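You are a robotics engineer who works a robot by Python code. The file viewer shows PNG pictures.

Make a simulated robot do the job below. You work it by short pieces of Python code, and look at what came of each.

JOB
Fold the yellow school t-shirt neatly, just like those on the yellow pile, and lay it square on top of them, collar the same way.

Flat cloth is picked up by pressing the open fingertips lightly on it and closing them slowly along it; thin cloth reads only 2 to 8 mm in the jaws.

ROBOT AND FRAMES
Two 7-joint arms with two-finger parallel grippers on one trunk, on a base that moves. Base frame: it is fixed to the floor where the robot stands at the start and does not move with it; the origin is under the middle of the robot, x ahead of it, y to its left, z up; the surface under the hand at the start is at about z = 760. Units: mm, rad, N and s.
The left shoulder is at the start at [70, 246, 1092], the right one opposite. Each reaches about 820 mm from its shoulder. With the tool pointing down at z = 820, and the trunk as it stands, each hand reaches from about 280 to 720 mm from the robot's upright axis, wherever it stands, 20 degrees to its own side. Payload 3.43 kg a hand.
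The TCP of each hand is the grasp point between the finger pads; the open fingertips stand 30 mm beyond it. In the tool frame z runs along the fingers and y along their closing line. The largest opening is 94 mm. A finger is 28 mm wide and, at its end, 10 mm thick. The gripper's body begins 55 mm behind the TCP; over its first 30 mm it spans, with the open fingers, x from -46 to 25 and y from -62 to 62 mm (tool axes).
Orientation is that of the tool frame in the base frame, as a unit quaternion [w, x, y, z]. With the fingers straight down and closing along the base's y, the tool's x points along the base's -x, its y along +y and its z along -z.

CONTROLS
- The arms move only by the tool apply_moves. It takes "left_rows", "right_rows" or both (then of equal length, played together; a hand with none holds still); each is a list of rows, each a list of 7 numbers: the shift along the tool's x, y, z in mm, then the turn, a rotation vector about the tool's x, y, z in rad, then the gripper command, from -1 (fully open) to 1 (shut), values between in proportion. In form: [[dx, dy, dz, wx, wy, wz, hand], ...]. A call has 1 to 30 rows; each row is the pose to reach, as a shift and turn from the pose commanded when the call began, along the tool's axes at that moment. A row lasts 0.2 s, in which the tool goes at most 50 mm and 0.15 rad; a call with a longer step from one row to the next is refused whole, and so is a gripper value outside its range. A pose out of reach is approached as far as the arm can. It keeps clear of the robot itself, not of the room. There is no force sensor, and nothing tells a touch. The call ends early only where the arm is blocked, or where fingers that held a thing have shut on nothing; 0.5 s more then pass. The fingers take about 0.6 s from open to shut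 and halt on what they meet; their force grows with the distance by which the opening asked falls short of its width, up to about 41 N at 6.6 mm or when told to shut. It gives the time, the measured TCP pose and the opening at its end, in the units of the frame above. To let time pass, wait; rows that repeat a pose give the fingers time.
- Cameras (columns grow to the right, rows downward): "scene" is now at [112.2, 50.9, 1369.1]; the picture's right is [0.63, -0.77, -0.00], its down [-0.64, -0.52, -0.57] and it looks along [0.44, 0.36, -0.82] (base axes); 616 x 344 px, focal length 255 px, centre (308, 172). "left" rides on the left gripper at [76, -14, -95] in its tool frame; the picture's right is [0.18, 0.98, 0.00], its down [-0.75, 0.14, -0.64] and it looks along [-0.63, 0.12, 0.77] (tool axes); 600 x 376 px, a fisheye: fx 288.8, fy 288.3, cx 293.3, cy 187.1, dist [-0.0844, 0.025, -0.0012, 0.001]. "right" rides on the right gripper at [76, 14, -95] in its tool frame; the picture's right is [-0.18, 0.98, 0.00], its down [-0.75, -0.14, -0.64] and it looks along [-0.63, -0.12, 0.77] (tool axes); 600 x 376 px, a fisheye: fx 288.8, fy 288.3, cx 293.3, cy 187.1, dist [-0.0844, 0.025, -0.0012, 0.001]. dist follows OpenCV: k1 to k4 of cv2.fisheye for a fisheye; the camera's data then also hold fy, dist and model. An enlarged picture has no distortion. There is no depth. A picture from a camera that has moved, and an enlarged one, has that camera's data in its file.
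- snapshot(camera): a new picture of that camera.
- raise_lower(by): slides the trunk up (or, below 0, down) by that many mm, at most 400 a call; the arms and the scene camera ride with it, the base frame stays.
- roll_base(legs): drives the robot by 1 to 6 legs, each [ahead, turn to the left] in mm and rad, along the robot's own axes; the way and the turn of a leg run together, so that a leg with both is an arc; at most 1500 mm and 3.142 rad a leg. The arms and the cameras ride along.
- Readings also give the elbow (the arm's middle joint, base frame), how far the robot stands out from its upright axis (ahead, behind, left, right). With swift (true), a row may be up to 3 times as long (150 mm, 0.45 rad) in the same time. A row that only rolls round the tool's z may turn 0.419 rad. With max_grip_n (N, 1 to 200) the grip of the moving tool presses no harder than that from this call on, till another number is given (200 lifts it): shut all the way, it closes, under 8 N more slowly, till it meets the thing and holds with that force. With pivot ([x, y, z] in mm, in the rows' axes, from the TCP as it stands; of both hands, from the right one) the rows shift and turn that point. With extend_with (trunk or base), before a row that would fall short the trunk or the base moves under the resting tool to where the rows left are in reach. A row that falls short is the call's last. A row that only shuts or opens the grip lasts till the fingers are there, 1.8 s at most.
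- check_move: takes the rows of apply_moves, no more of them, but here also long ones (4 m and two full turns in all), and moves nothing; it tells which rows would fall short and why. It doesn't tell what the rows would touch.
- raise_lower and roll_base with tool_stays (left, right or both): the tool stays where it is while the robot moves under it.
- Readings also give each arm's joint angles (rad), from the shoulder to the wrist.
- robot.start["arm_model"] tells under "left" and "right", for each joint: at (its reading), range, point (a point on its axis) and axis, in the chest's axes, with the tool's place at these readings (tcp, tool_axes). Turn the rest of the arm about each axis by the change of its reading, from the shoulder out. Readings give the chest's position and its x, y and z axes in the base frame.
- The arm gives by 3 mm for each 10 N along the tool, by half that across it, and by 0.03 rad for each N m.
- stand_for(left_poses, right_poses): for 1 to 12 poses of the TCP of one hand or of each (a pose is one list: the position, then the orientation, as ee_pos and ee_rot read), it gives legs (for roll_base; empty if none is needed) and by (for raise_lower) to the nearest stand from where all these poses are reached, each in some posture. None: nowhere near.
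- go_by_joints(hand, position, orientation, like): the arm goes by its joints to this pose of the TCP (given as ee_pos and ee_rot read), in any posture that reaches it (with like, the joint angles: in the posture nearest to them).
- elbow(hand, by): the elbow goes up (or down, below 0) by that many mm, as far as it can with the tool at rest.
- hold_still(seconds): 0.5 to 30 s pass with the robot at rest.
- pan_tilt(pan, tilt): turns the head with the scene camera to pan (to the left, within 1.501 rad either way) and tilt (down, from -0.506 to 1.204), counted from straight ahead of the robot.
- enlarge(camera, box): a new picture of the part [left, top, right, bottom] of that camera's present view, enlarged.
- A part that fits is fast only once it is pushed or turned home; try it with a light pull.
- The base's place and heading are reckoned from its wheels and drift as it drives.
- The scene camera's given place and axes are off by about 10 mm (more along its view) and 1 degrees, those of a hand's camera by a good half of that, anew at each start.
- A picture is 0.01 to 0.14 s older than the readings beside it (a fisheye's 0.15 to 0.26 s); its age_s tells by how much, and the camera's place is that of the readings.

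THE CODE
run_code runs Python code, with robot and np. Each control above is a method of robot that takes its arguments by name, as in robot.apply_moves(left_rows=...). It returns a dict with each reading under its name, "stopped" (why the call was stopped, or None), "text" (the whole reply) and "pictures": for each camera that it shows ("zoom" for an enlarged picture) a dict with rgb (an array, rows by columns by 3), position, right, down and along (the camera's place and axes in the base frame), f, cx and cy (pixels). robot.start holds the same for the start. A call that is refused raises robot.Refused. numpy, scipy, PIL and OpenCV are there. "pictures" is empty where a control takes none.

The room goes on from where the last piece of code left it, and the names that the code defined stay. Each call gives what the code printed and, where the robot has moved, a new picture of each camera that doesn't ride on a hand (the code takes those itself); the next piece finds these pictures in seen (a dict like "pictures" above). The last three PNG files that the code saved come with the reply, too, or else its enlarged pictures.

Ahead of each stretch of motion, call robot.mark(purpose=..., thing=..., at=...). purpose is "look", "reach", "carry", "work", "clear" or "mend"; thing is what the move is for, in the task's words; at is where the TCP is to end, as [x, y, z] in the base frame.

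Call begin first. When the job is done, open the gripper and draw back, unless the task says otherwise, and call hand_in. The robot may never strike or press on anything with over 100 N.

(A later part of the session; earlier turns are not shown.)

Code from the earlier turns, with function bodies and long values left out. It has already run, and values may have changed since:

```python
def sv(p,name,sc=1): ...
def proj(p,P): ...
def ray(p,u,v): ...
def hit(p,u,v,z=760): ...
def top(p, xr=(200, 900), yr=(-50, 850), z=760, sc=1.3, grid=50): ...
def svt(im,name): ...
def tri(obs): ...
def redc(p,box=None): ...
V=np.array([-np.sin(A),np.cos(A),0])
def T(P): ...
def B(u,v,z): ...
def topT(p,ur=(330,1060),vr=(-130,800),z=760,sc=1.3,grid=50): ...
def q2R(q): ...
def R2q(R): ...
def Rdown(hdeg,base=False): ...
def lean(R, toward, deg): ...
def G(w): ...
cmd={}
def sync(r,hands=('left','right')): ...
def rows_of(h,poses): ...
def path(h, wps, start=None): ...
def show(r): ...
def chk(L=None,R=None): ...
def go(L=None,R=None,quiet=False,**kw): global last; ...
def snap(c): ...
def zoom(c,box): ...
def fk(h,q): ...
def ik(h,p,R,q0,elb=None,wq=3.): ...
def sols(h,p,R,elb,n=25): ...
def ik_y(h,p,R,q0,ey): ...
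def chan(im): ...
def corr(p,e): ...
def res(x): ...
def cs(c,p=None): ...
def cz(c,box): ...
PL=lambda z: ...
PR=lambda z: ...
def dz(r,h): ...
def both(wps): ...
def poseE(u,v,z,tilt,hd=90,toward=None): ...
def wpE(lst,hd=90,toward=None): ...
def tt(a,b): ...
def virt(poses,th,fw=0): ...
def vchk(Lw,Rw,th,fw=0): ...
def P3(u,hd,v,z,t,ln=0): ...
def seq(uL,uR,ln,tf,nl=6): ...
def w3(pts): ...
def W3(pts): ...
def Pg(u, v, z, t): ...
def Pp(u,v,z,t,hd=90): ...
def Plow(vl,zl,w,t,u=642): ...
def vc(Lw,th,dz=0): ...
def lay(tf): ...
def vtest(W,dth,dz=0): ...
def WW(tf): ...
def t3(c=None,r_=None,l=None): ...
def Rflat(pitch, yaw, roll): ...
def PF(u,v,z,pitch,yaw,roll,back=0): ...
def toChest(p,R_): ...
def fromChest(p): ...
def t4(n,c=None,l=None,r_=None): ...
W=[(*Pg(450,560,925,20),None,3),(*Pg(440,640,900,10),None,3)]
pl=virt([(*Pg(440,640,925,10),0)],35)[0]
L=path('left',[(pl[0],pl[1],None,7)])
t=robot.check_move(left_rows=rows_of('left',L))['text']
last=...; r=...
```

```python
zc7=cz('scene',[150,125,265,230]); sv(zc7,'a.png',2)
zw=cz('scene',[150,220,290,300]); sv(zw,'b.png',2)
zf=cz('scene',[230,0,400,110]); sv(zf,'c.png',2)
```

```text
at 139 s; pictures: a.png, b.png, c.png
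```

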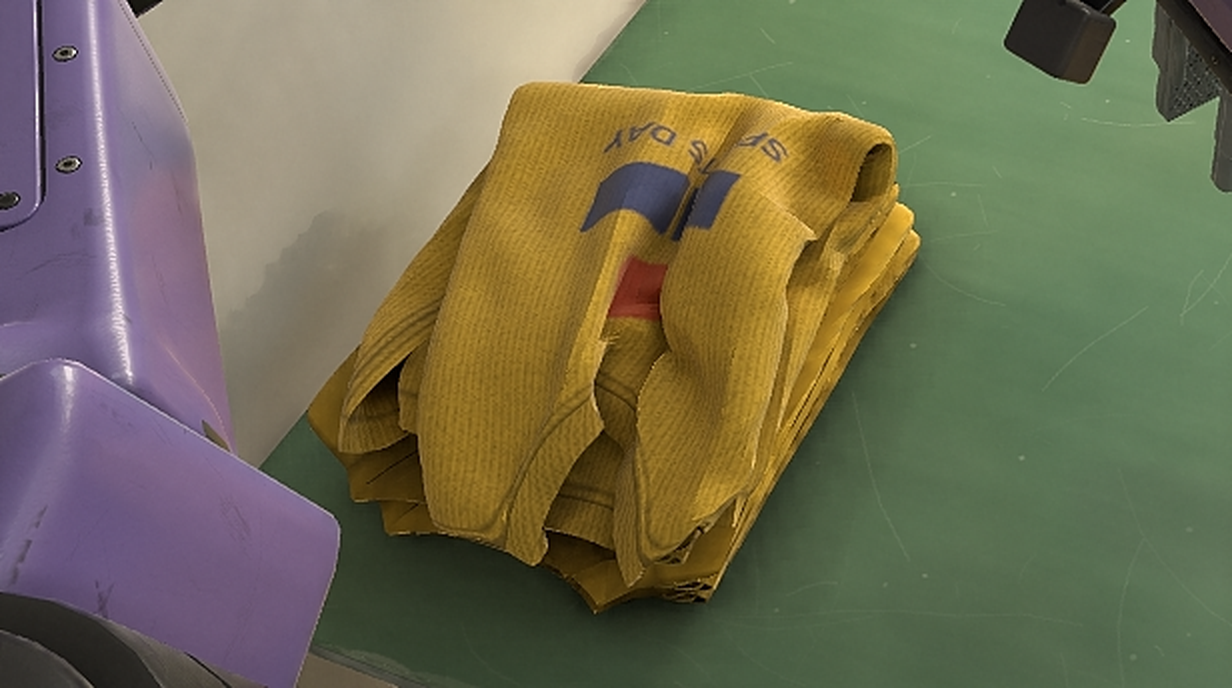

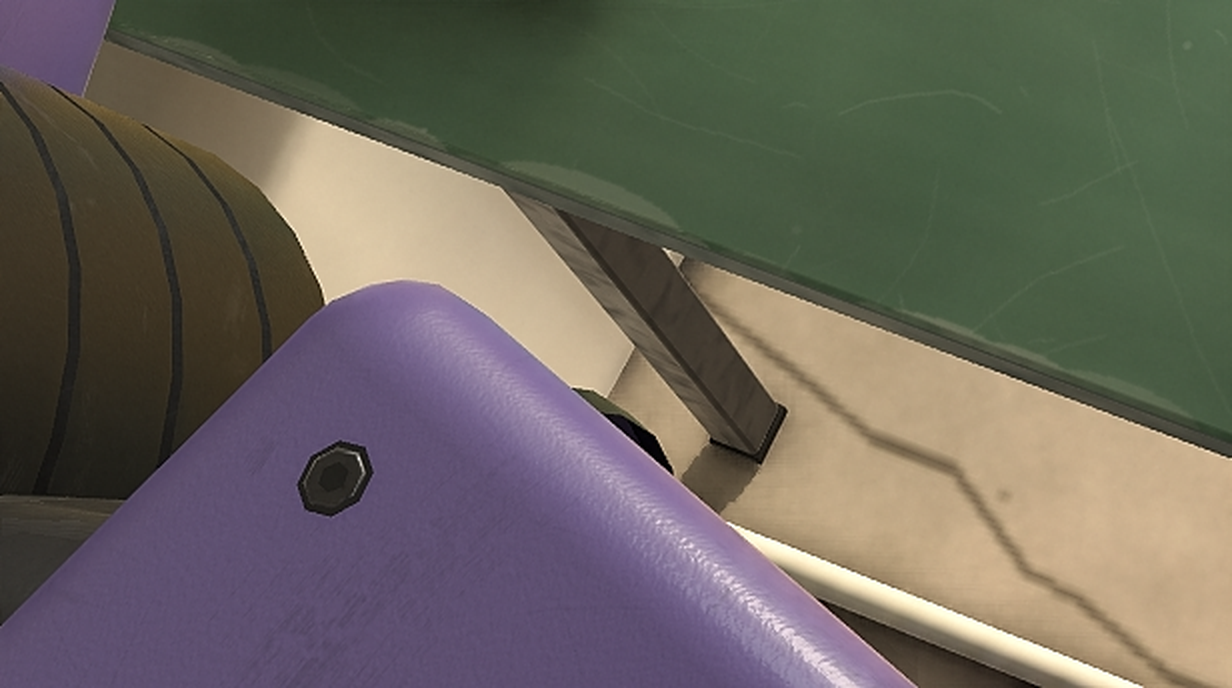

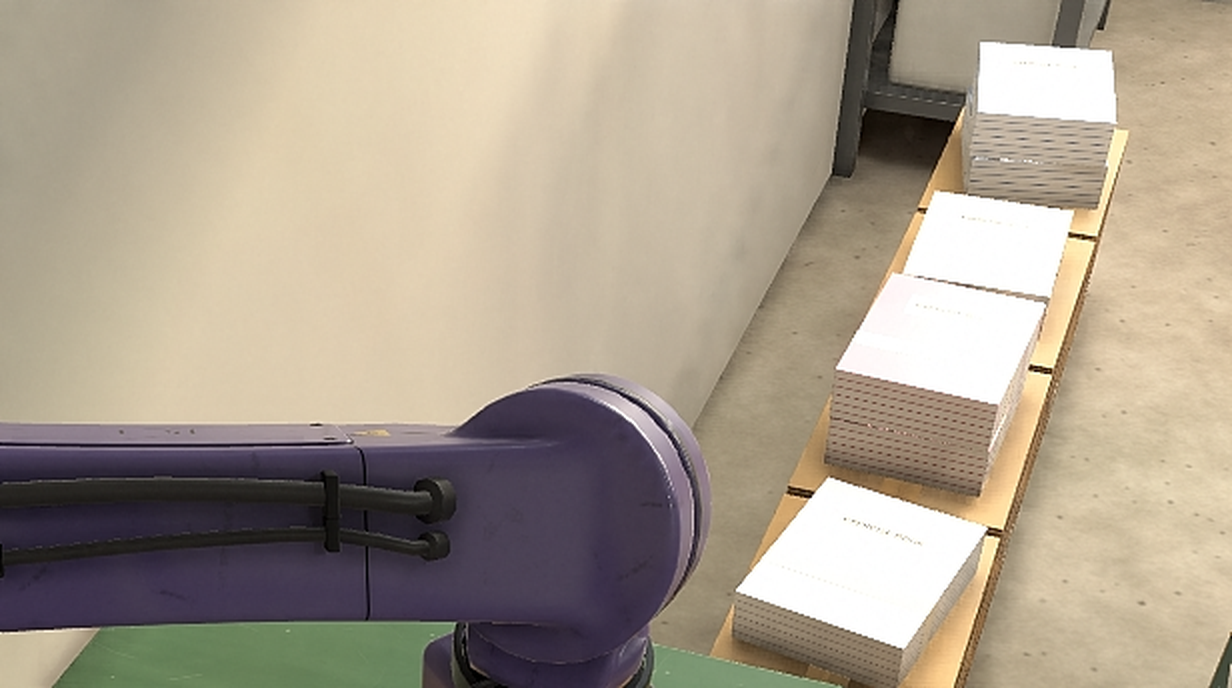

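```python
print('wall',[np.round(T(hit(zw,*q,z=0))) for q in [(304,197),(341,129)]],[np.round(T(hit(zf,*q,z=0))) for q in [(348,211),(416,89)]])
print('table left edge',np.round(T(hit(zc7,260/2,468/2,762))),np.round(T(hit(zc7,640/2,3/2,762))))
svt(topT(zc7,ur=(390,730),vr=(470,780),z=840,sc=2.5,grid=25),'a.png')
for d in (0,10,20):
    vtest([(*Pg(455,645,900,10),None,4),(*Pg(455,645,830,10),None,2),(*Pg(455,700,825,20),None,2),(*Pg(455,690,880,20),None,2),(*Pg(455,625,880,5),None,2),(*Pg(455,625,825,5),None,2),(*Pg(460,705,845,20),None,2)],d)
```

```text
wall [array([450., 771.,   0.]), array([544., 771.,   0.])] [array([2522.,  772.,    0.]), array([3411.,  769.,    0.])]
table left edge [442. 758. 762.] [776. 761. 762.]
0 0 every row is in reach
10 0 every row is in reach
20 0 every row is in reach
at 139 s; pictures: scene, a.png
```

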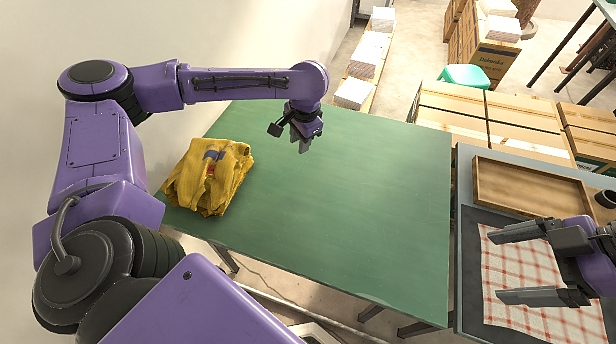

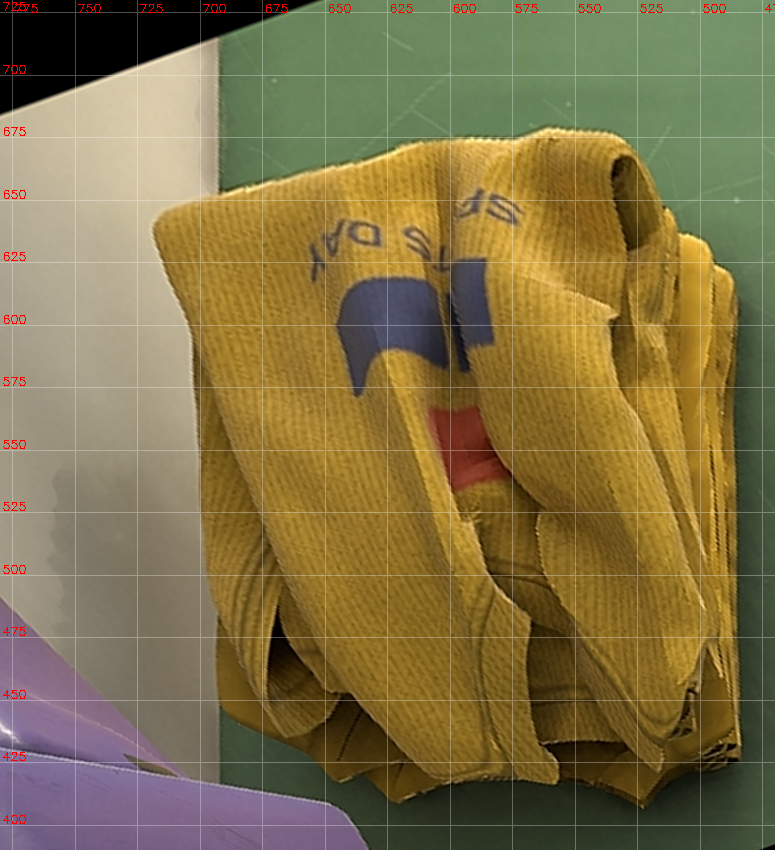

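```python
W=[(*Pg(540,560,925,5),None,6),(*Pg(462,645,895,5),G(30),4)]
t=robot.check_move(left_rows=rows_of('left',path('left',W)))['text']; print(t)
if 'every row' in t:
    r=go(path('left',W))
    al6=cs('left'); sv(al6,'a.png',2); zl6=cz('left',[190,30,400,240]); sv(zl6,'b.png',1.7)
    svt(topT(al6,ur=(390,730),vr=(470,780),z=835,sc=2.5,grid=25),'c.png')
```

```text
every row is in reach
left uvz [462.  642.4 925.1] err [-0.  -0.   0.2] w 30.4 elbow [ 127.  647. 1120.] q [ 1.81  2.31  1.29  2.15 -1.22 -1.93  0.77]
right uvz [ 447.2  -96.  1029.8] err [0. 0. 0.] w 94.0 elbow [ 175. -373. 1203.] q [1.83 1.08 1.33 1.99 1.82 1.5  1.68]
t 141.7 stopped None base [57.5, 173.0, -0.086] chest z 1168.4 out [510.0, 270.0, 620.0, 560.0]
at 142 s; pictures: scene, a.png, b.png, c.png
```

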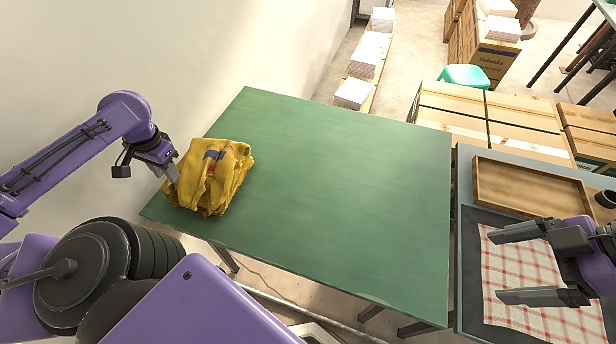

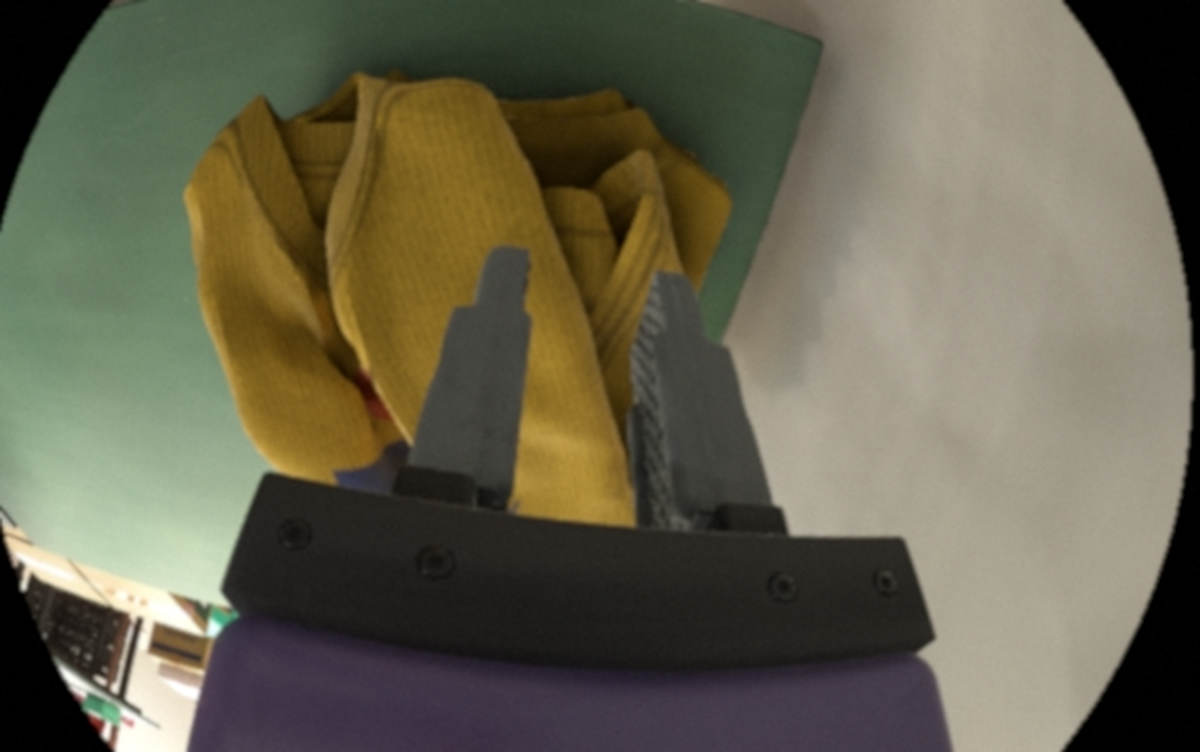

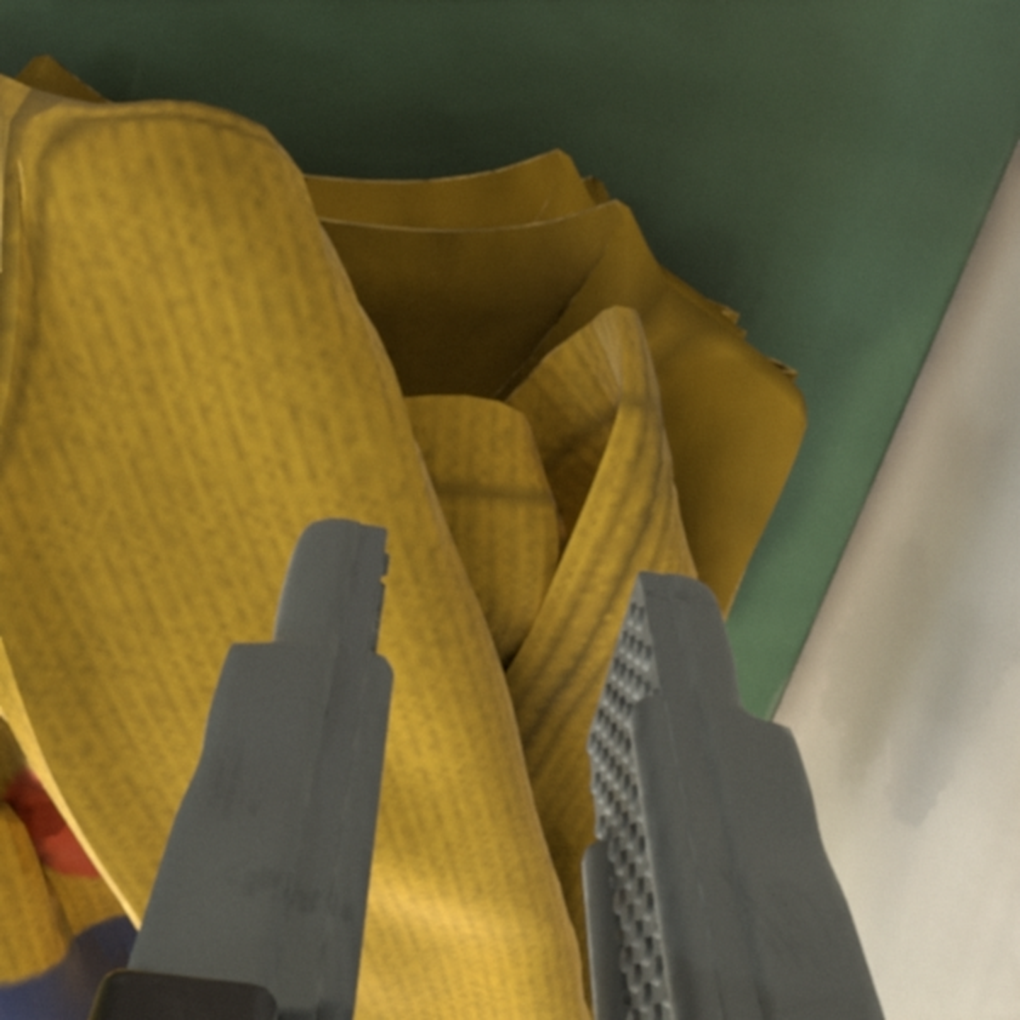

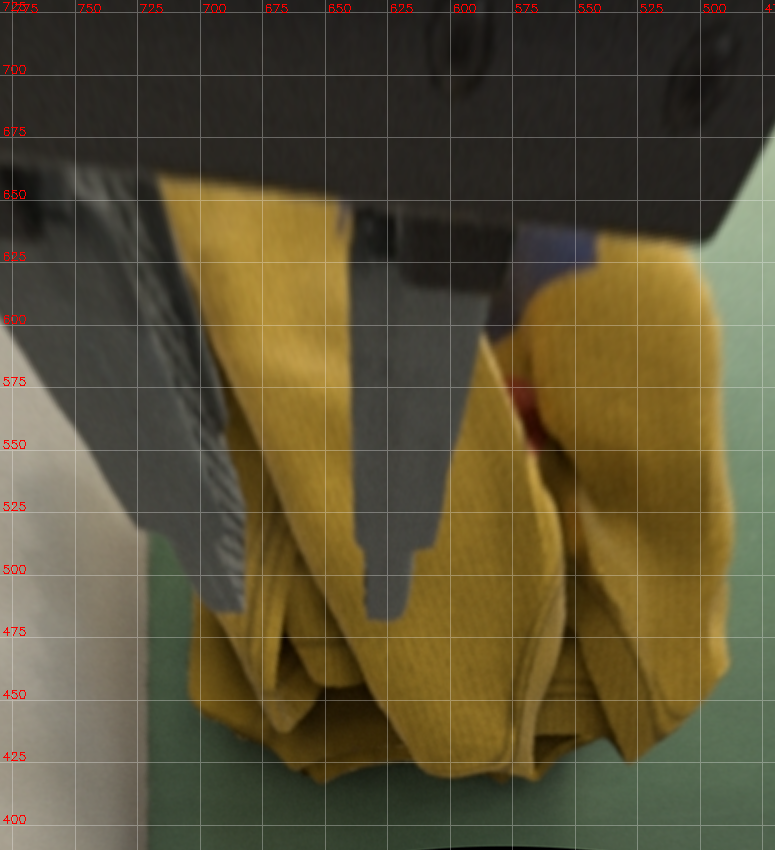

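```python
zc8=cz('scene',[155,165,205,215]); sv(zc8,'a.png',2)
zl8=cz('left',[255,60,355,180]); sv(zl8,'b.png',1.7)
zl9=cz('left',[80,20,260,220]); sv(zl9,'c.png',1.7)
```

```text
at 142 s; pictures: a.png, b.png, c.png
```

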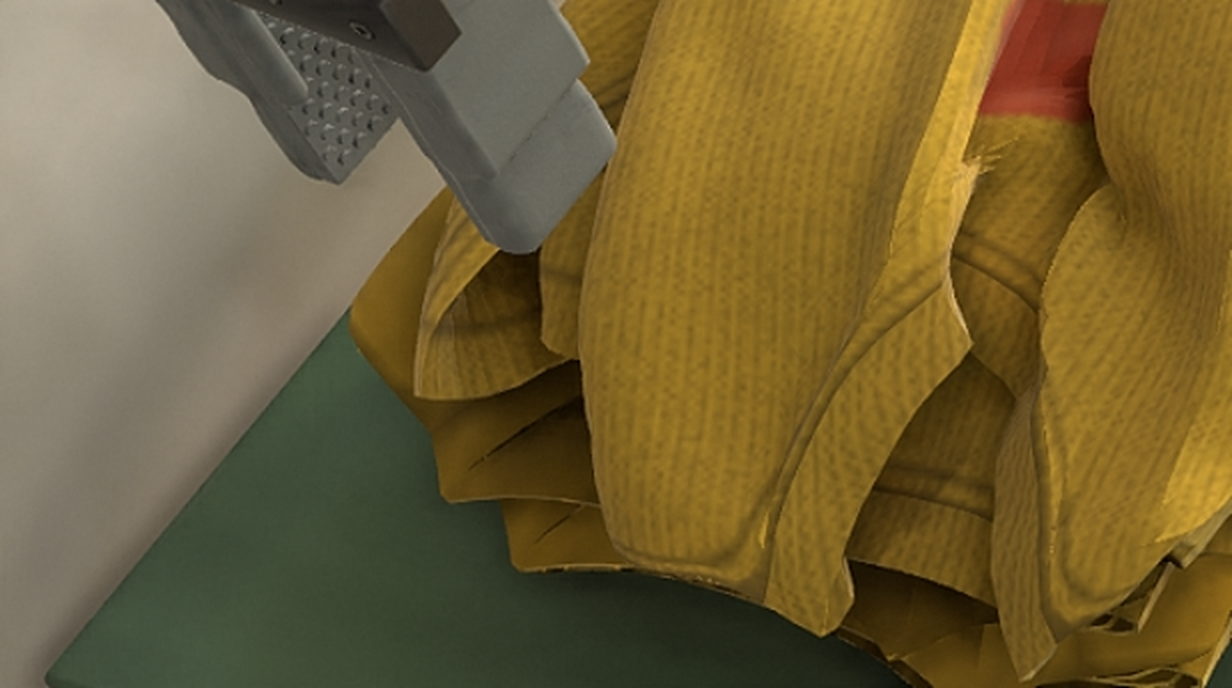

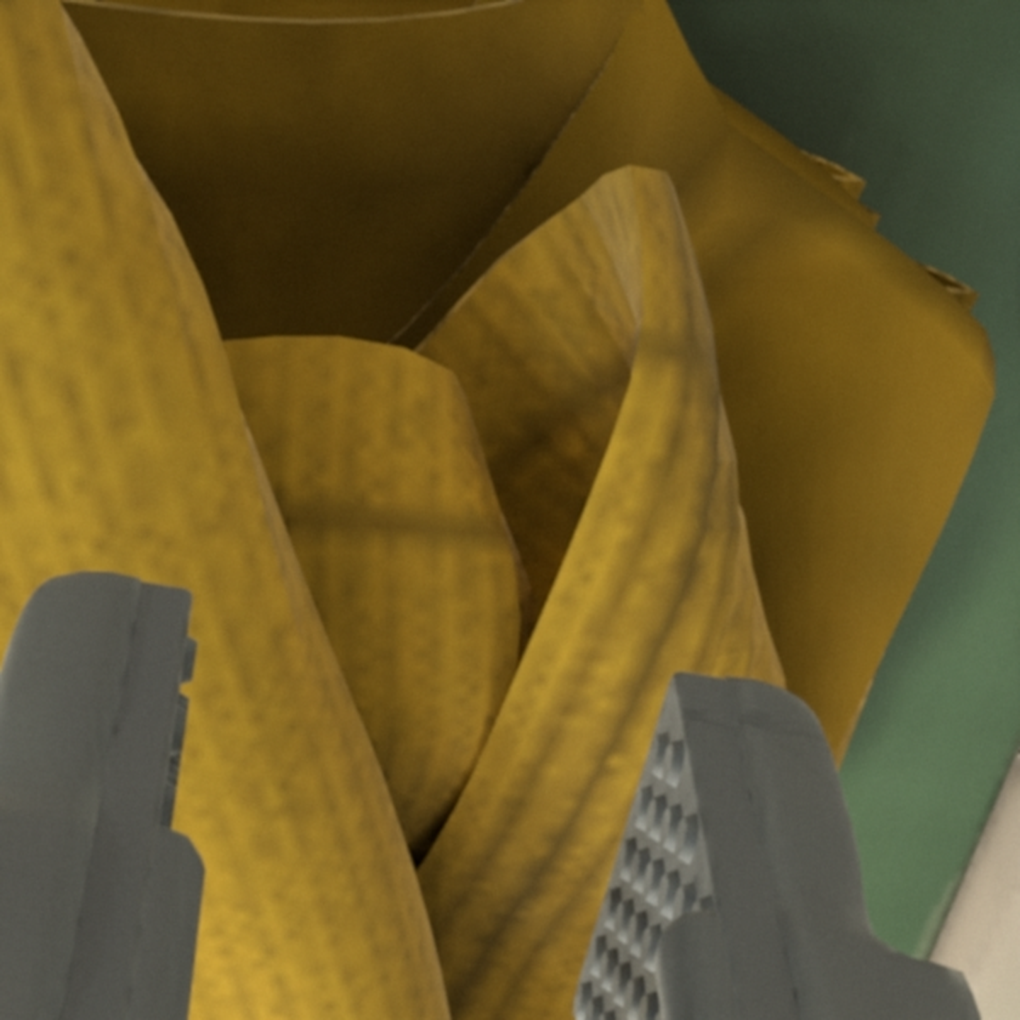

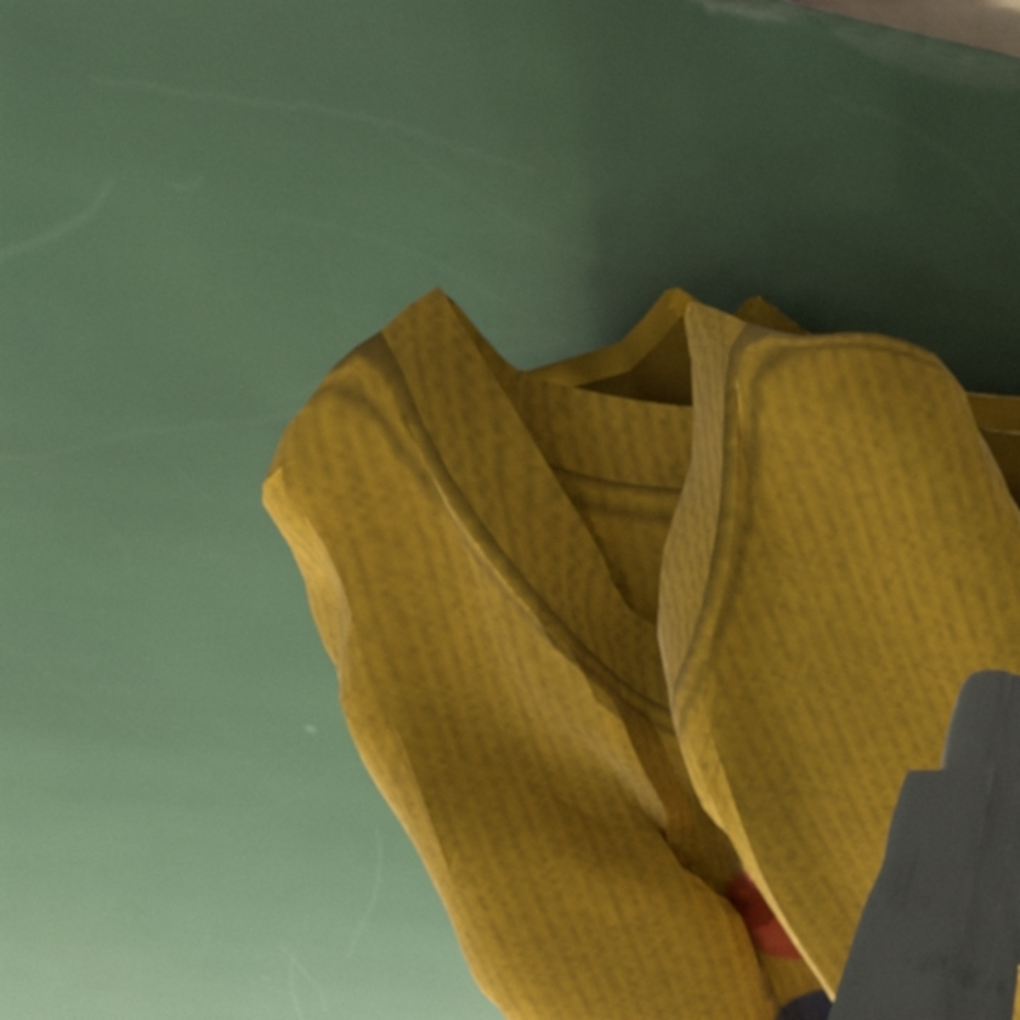

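```python
def t5(a_,b_):
    X,e=tri([(zl8,a_[0]/1.7,a_[1]/1.7),(zc8,b_[0]/2,b_[1]/2)]); return np.round(T(X)),np.array(e)
print('tip',t5((650,170),(418,397)),'stitch',t5((640,345),(432,328)))
print('piece corner',t5((452,375),(545,345)),'piece stitch',t5((500,535),(541,265)))
print('bottom',t5((420,348),(565,362)))
X,e=tri([(zl9,940/1.7,358/1.7),(zc8,612/2,548/2)]);print('L shoulder',np.round(T(X)),e)
X,e=tri([(zl9,690/1.7,303/1.7),(zc8,822/2,635/2)]);print('L tip',np.round(T(X)),e)
X,e=tri([(zl9,438/1.7,290/1.7),(zc8,1030/2,680/2)]);print('R tip',np.round(T(X)),e)
X,e=tri([(zl8,990/1.7,365/1.7),(zc8,352/2,330/2)]);print('pile L corner',np.round(T(X)),e)
# silhouettes of the chest's left edge and of the crest, crossed between both views
def cross_line(pa,ptsa,sa,pb,ptsb,sb):
    out=[]
    pb_=np.concatenate([np.linspace(ptsb[i],ptsb[i+1],30) for i in range(len(ptsb)-1)])
    for q in ptsa:
        best=min(((tri([(pa,q[0]/sa,q[1]/sa),(pb,w[0]/sb,w[1]/sb)])) for w in pb_),key=lambda t_:t_[1][0])
        out.append((np.round(T(best[0])).tolist(),float(best[1][0])))
    return out
print(cross_line(zl6,[(300,170),(370,330),(430,490),(500,660),(555,870)],1.7,zc7,[(435,525),(420,440),(425,350),(460,240),(490,160),(515,95)],2))
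print(cross_line(zl8,[(630,370),(590,500),(530,650),(460,800)],1.7,zc7,[(345,425),(370,390),(400,360),(425,335)],2))
```

```text
tip (array([437., 668., 836.]), array([0.3, 0.3])) stitch (array([449., 668., 845.]), array([0.4, 0.4]))
piece corner (array([459., 655., 831.]), array([0.9, 0.9])) piece stitch (array([470., 661., 840.]), array([0.1, 0.1]))
bottom (array([459., 653., 826.]), array([0.9, 0.9]))
L shoulder [421. 610. 835.] [np.float64(0.1), np.float64(0.1)]
L tip [422. 566. 826.] [np.float64(0.0), np.float64(0.0)]
R tip [427. 523. 824.] [np.float64(0.2), np.float64(0.2)]
pile L corner [459. 716. 807.] [np.float64(1.9), np.float64(1.9)]
[([426.0, 615.0, 835.0], 0.0), ([443.0, 627.0, 847.0], 0.2), ([465.0, 639.0, 854.0], 0.3), ([495.0, 656.0, 855.0], 0.2), ([549.0, 678.0, 854.0], 0.1)]
[([451.0, 668.0, 844.0], 0.1), ([463.0, 667.0, 847.0], 0.0), ([478.0, 665.0, 847.0], 0.0), ([493.0, 661.0, 849.0], 0.3)]
at 142 s; pictures: none, as the robot has not moved
```

```python
def Ph(u,v,z,hd,t=0):
    R_=lean(Rdown(hd),-V,t); return B(u,v,z)-30*R_[:,2],R_
W=[(*Ph(438.5,617.5,875,208),G(32),4),(*Ph(438.5,617.5,828,208),None,3)]
W2=[(*Ph(436,630,858,205,2),None,2),(*Ph(436,665,866,195,6),None,2),(*Ph(442,695,855,184,10),None,2),(*Ph(450,699,835,180,10),None,2)]
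t=robot.check_move(left_rows=rows_of('left',path('left',W+W2)))['text']; print(t)
if 'every row' in t:
    robot.mark(purpose='mend',thing='folded yellow t-shirt, left shoulder',at=[*W[-1][0]])
    r=go(path('left',W))
    sv(cs('left'),'a.png',2); sv(cz('scene',[150,150,240,225]),'b.png',2)
```

```text
every row is in reach
left uvz [438.9 617.1 859.3] err [ 0.4 -0.4  1.3] w 30.4 elbow [ 108.  636. 1107.] q [ 1.83  2.38  1.08  2.17 -1.38 -1.71  1.16]
right uvz [ 446.8  -96.2 1029.9] err [-0.4 -0.2  0.1] w 94.0 elbow [ 175. -373. 1204.] q [1.83 1.08 1.33 1.99 1.81 1.49 1.68]
t 143.6 stopped None base [57.5, 173.0, -0.086] chest z 1169.2 out [510.0, 270.0, 590.0, 560.0]
at 144 s; pictures: scene, a.png, b.png
```

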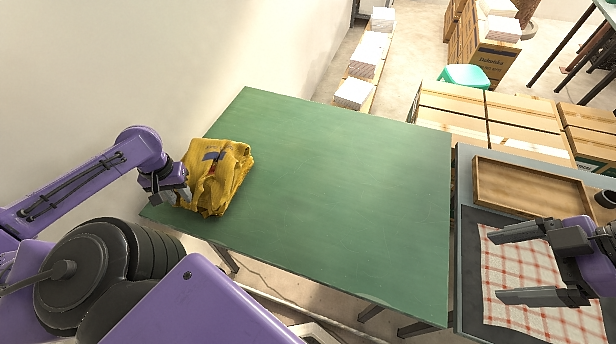

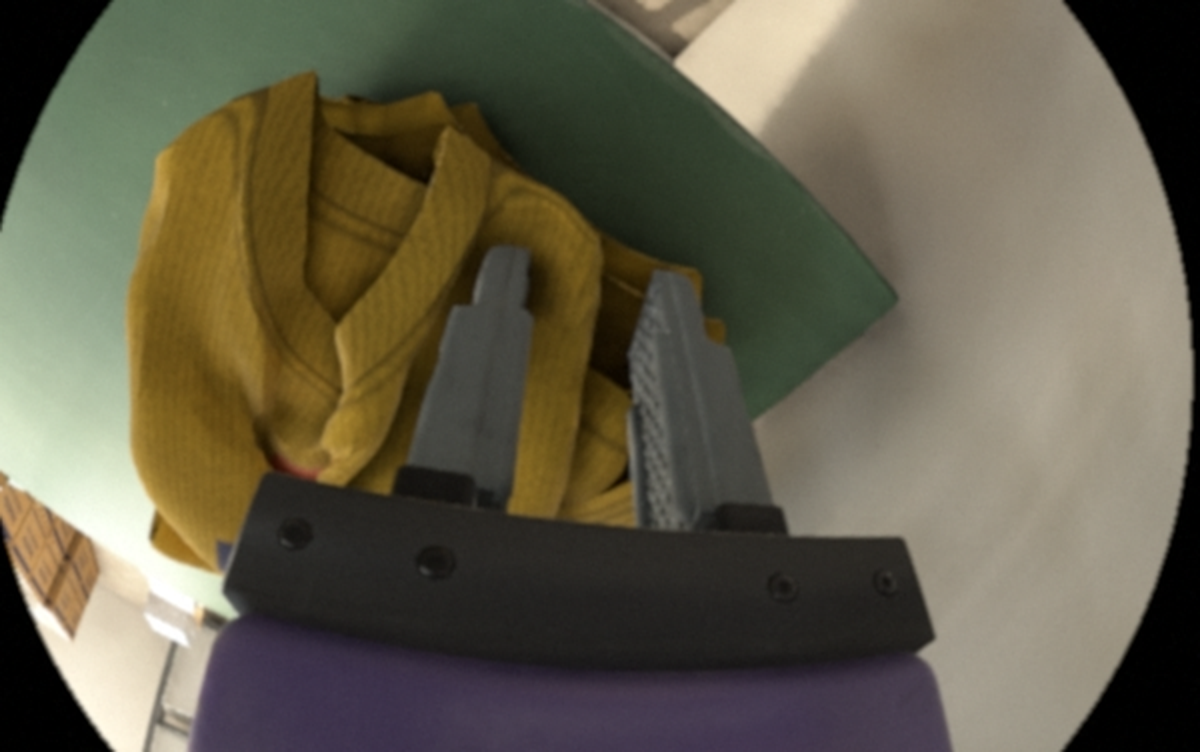

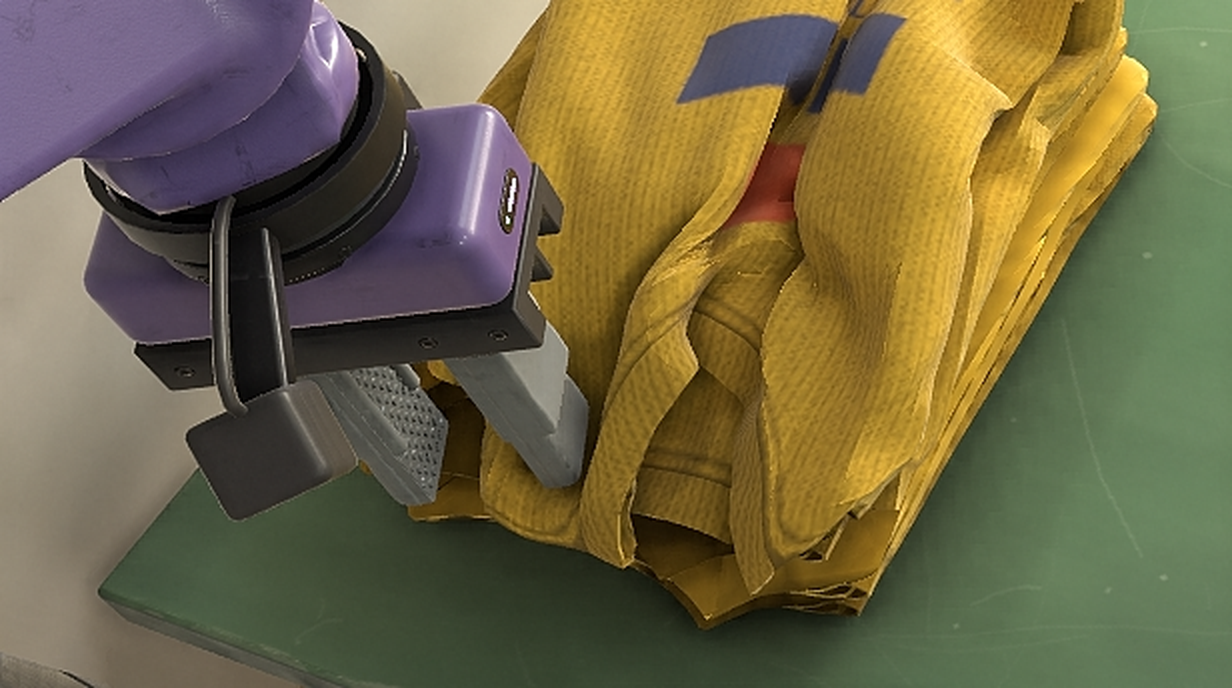

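```python
m=B(-np.sin(np.radians(28)),np.cos(np.radians(28)),0)
Pin=B(438.5,617.5,826)-15.2*m
def Pin_pose(w,t):
    R_=lean(Rdown(208),m,t); n=R_[:,1]*np.sign(R_[:,1]@m); return Pin+n*w/2-30*R_[:,2],R_
L=path('left',[(*Pin_pose(30,16),G(30),3),(*Pin_pose(9,16),G(9),4),(*Pin_pose(6,16),1,1),(None,None,1,1)])
t=robot.check_move(left_rows=rows_of('left',L))['text']; print(t)
if 'every row' in t:
    r=go(L)
    sv(cs('left'),'a.png',2); sv(cz('scene',[150,150,240,225]),'b.png',2)
```

```text
every row is in reach
left uvz [440.4 612.4 856.3] err [ 0.  -1.5  2.3] w 4.4 elbow [  94.  634. 1131.] q [ 1.7   2.42  1.13  2.09 -1.18 -1.4   0.82]
right uvz [ 446.5  -96.8 1029.8] err [-0.7 -0.8  0. ] w 94.0 elbow [ 175. -373. 1204.] q [1.83 1.08 1.33 1.99 1.81 1.5  1.68]
t 146.0 stopped None base [57.5, 173.0, -0.086] chest z 1169.1 out [510.0, 270.0, 630.0, 560.0]
at 146 s; pictures: scene, a.png, b.png
```

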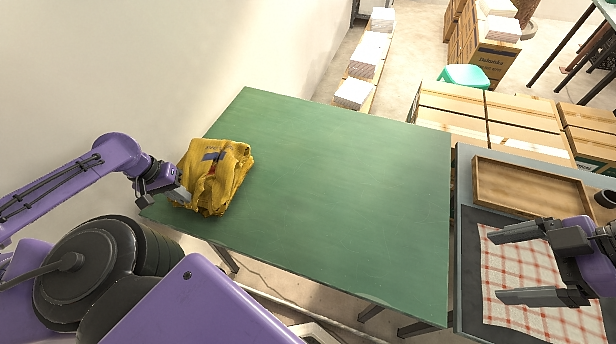

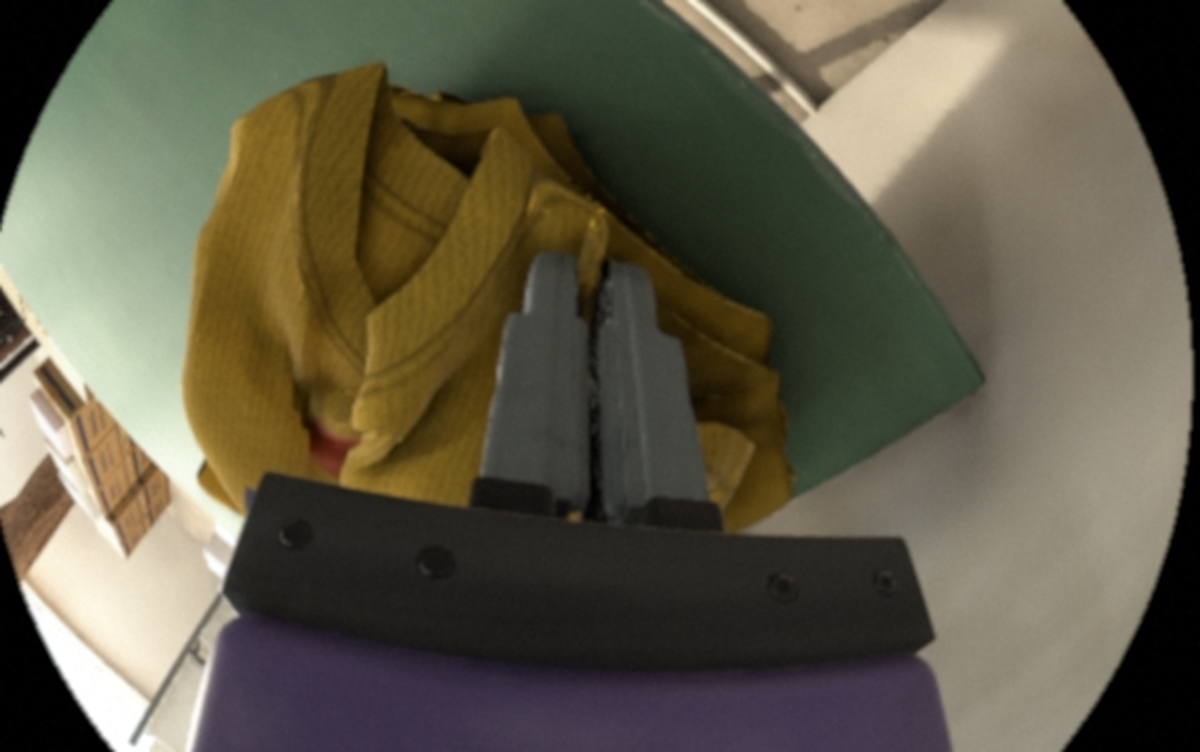

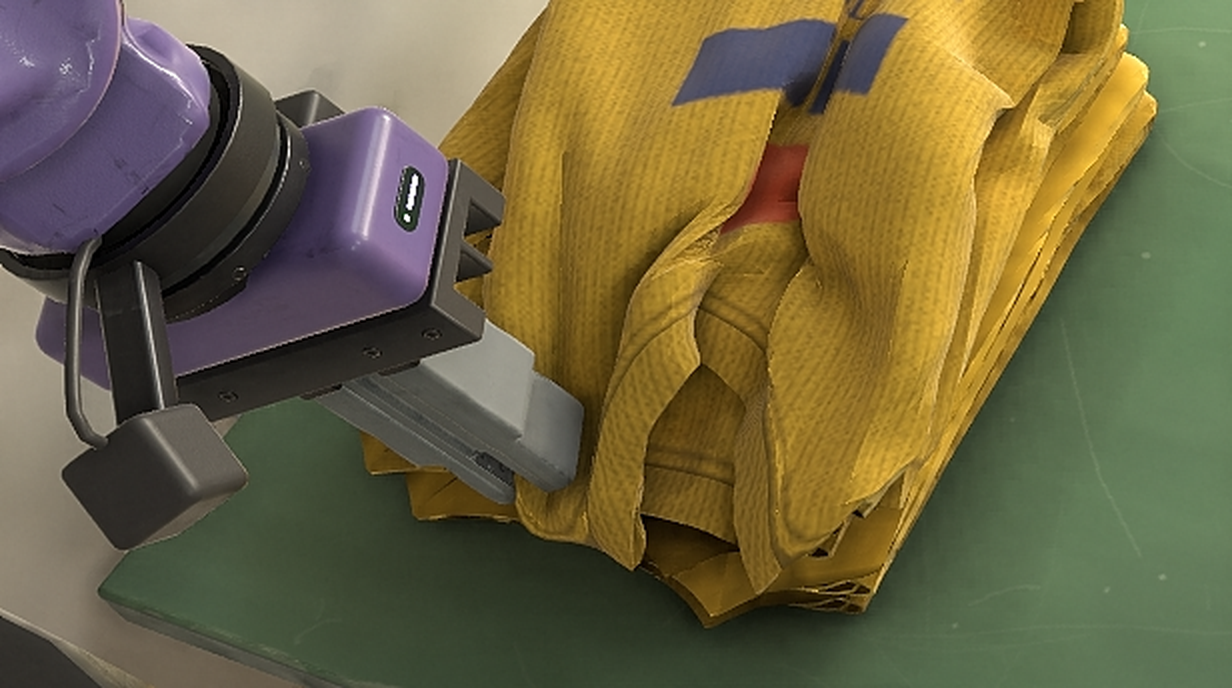

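```python
robot.mark(purpose='mend',thing='folded yellow t-shirt, left shoulder',at=[*Ph(450,699,835,180,10)[0]])
W=[(*Ph(441,612,850,207,-13),None,2),(*Ph(438,640,864,200,-7),None,3),(*Ph(440,672,864,190,2),None,3)]
t=robot.check_move(left_rows=rows_of('left',path('left',W)))['text']; print(t)
if 'every row' in t:
    r=go(path('left',W))
    sv(cs('left'),'a.png',2); zc=cz('scene',[140,125,265,230]); sv(zc,'b.png',2); sv(cz('right',[220,140,350,270]),'c.png',1.5)
```

```text
every row is in reach
left uvz [439.8 671.3 894.4] err [-0.2  0.4  0.4] w 4.4 elbow [ 112.  645. 1155.] q [ 1.6   2.34  1.31  2.07 -1.24 -1.64  0.7 ]
right uvz [ 447.1  -95.9 1029.9] err [-0.1  0.1  0.1] w 94.0 elbow [ 175. -373. 1203.] q [1.83 1.08 1.33 1.99 1.82 1.5  1.68]
t 148.3 stopped None base [57.5, 173.0, -0.086] chest z 1167.8 out [510.0, 270.0, 640.0, 560.0]
at 149 s; pictures: scene, a.png, b.png, c.png
```

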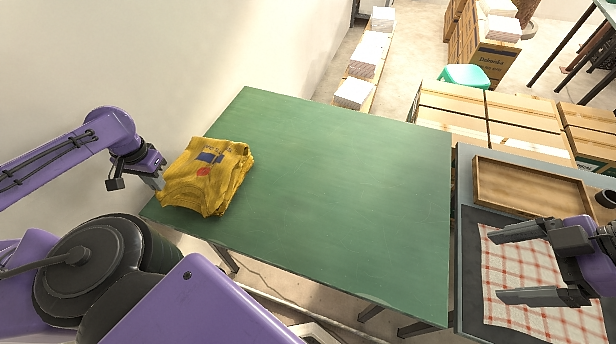

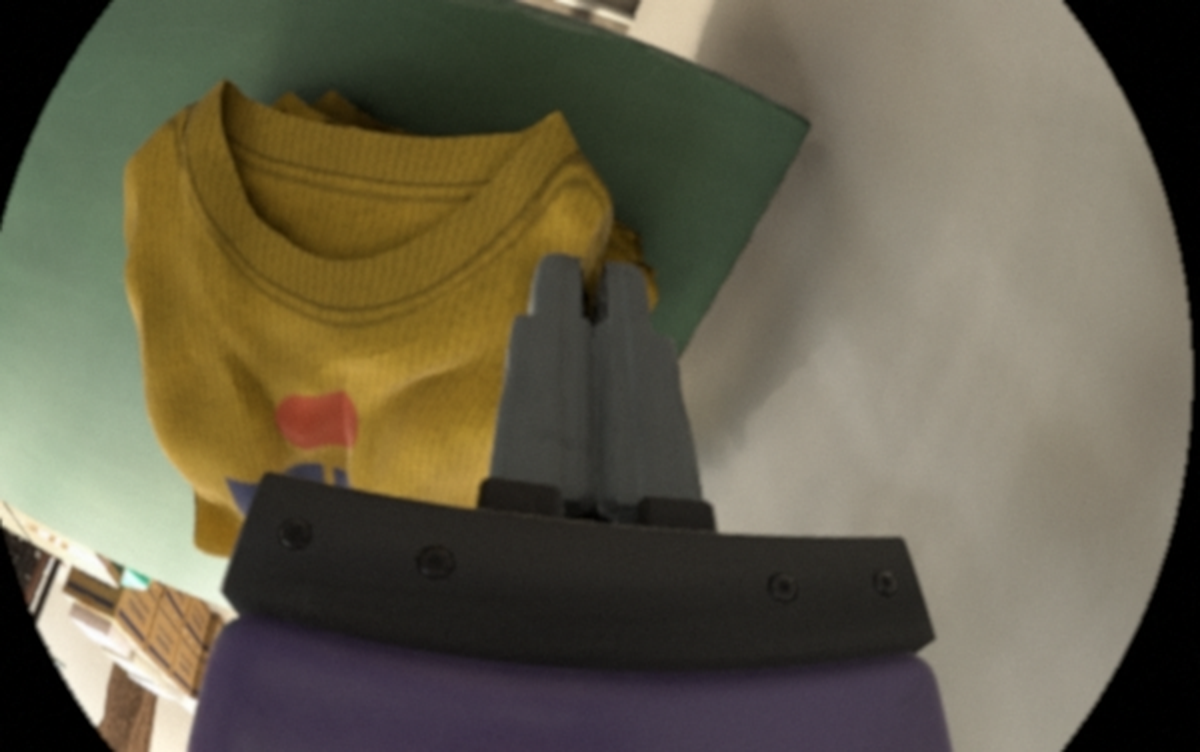

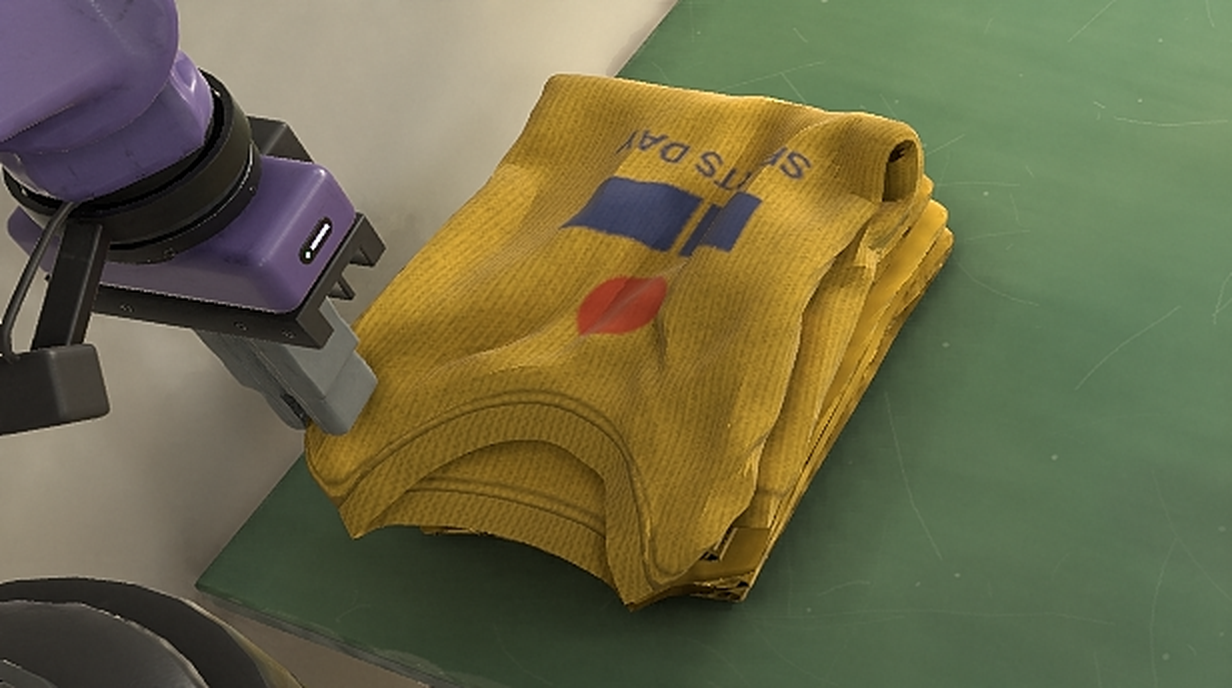

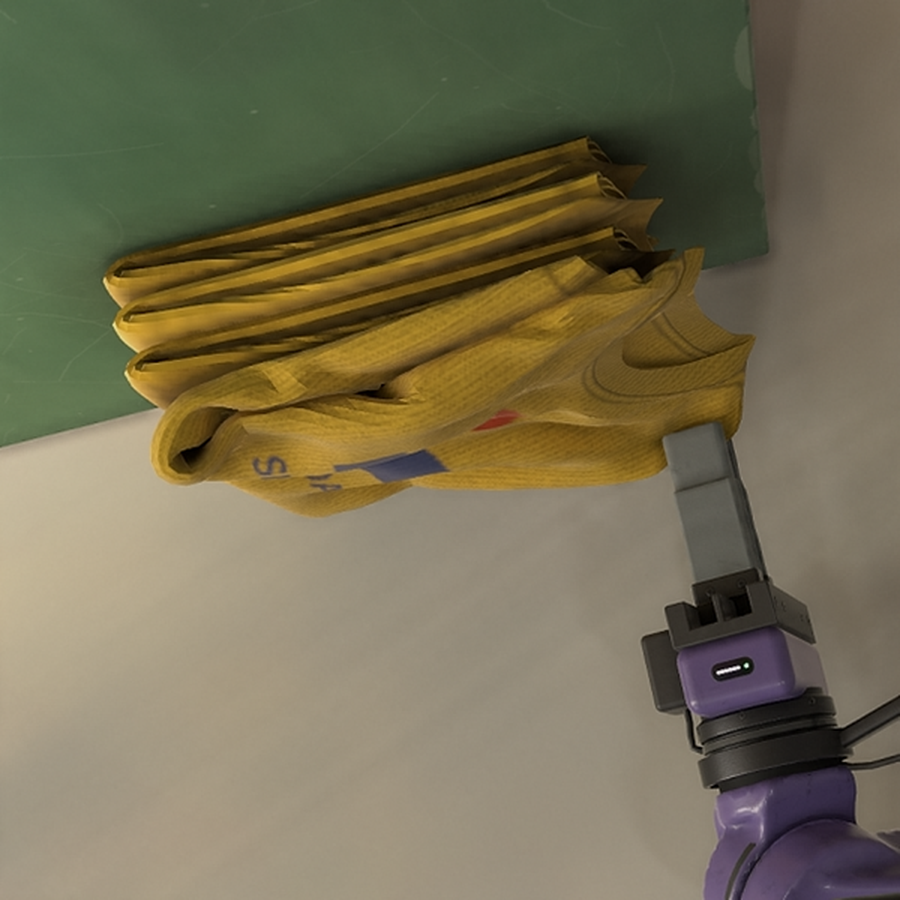

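```python
p=cz('scene',[140,125,265,230]); sv(p,'a.png',1)
svt(topT(p,ur=(390,730),vr=(470,780),z=845,sc=2.5,grid=25),'b.png')
p2=cz('right',[220,140,350,270]); sv(p2,'c.png',1)
print(cmd.keys() if hasattr(cmd,'keys') else cmd)
import inspect
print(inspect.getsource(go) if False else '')
```

```text
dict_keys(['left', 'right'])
at 149 s; pictures: a.png, b.png, c.png
```

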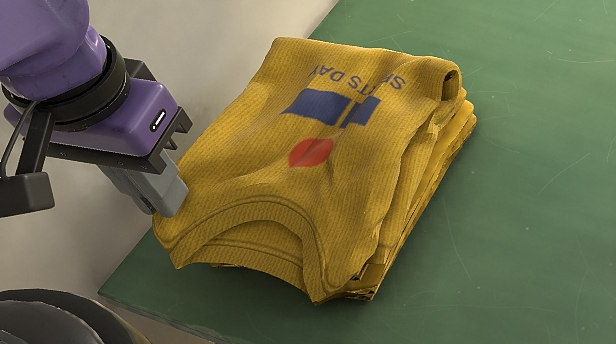

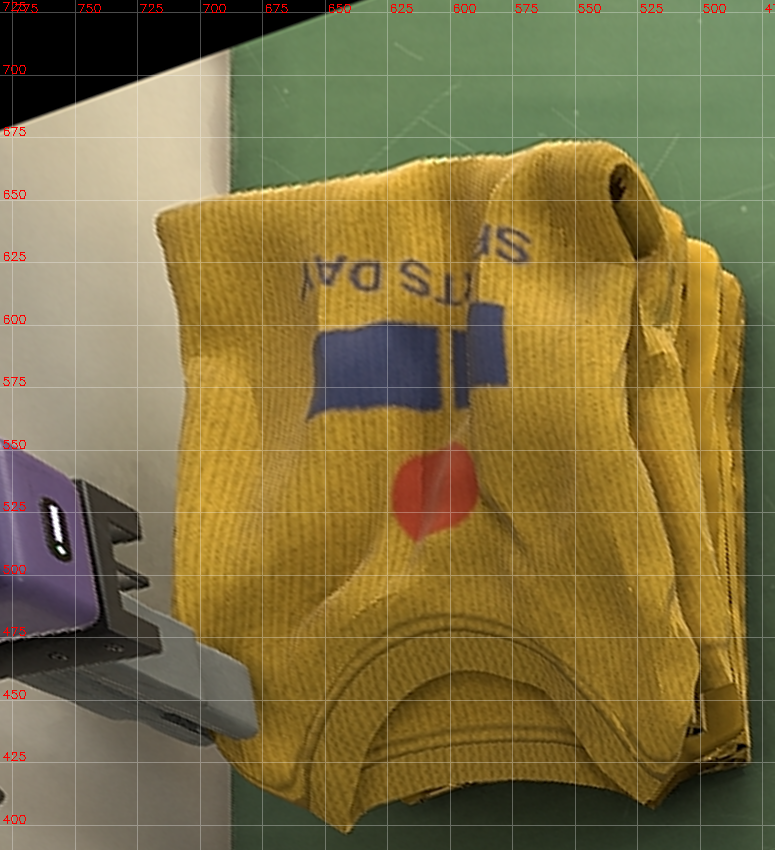

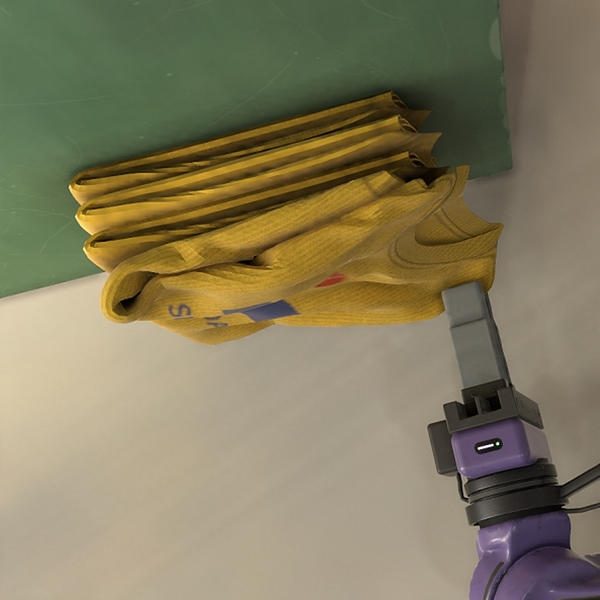

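```python
robot.mark(purpose='mend',thing='yellow school t-shirt',at=list(map(float,Ph(458,700,848,182,10)[0])))
w=[(*Ph(448,690,858,186,8),None,3),(*Ph(458,700,848,182,10),None,3)]
print(robot.check_move(left_rows=rows_of('left',path('left',w)))['text'][:300])
r=go(path('left',w),None)
p=cz('scene',[140,125,265,230]); sv(p,'a.png',1)
svt(topT(p,ur=(390,730),vr=(470,780),z=845,sc=2.5,grid=25),'b.png')
p2=cz('right',[220,140,350,270]); sv(p2,'c.png',1)
```

```text
every row is in reach
left uvz [457.9 694.5 877.8] err [-0.1 -0.3  0.3] w 4.4 elbow [ 133.  653. 1153.] q [ 1.61  2.26  1.25  2.02 -1.43 -1.59  0.61]
right uvz [ 447.   -96.  1029.9] err [-0.2  0.   0.1] w 94.0 elbow [ 175. -373. 1203.] q [1.83 1.08 1.33 1.99 1.82 1.5  1.68]
t 150.4 stopped None base [57.5, 173.0, -0.086] chest z 1167.8 out [510.0, 270.0, 660.0, 560.0]
at 150 s; pictures: scene, a.png, b.png, c.png
```

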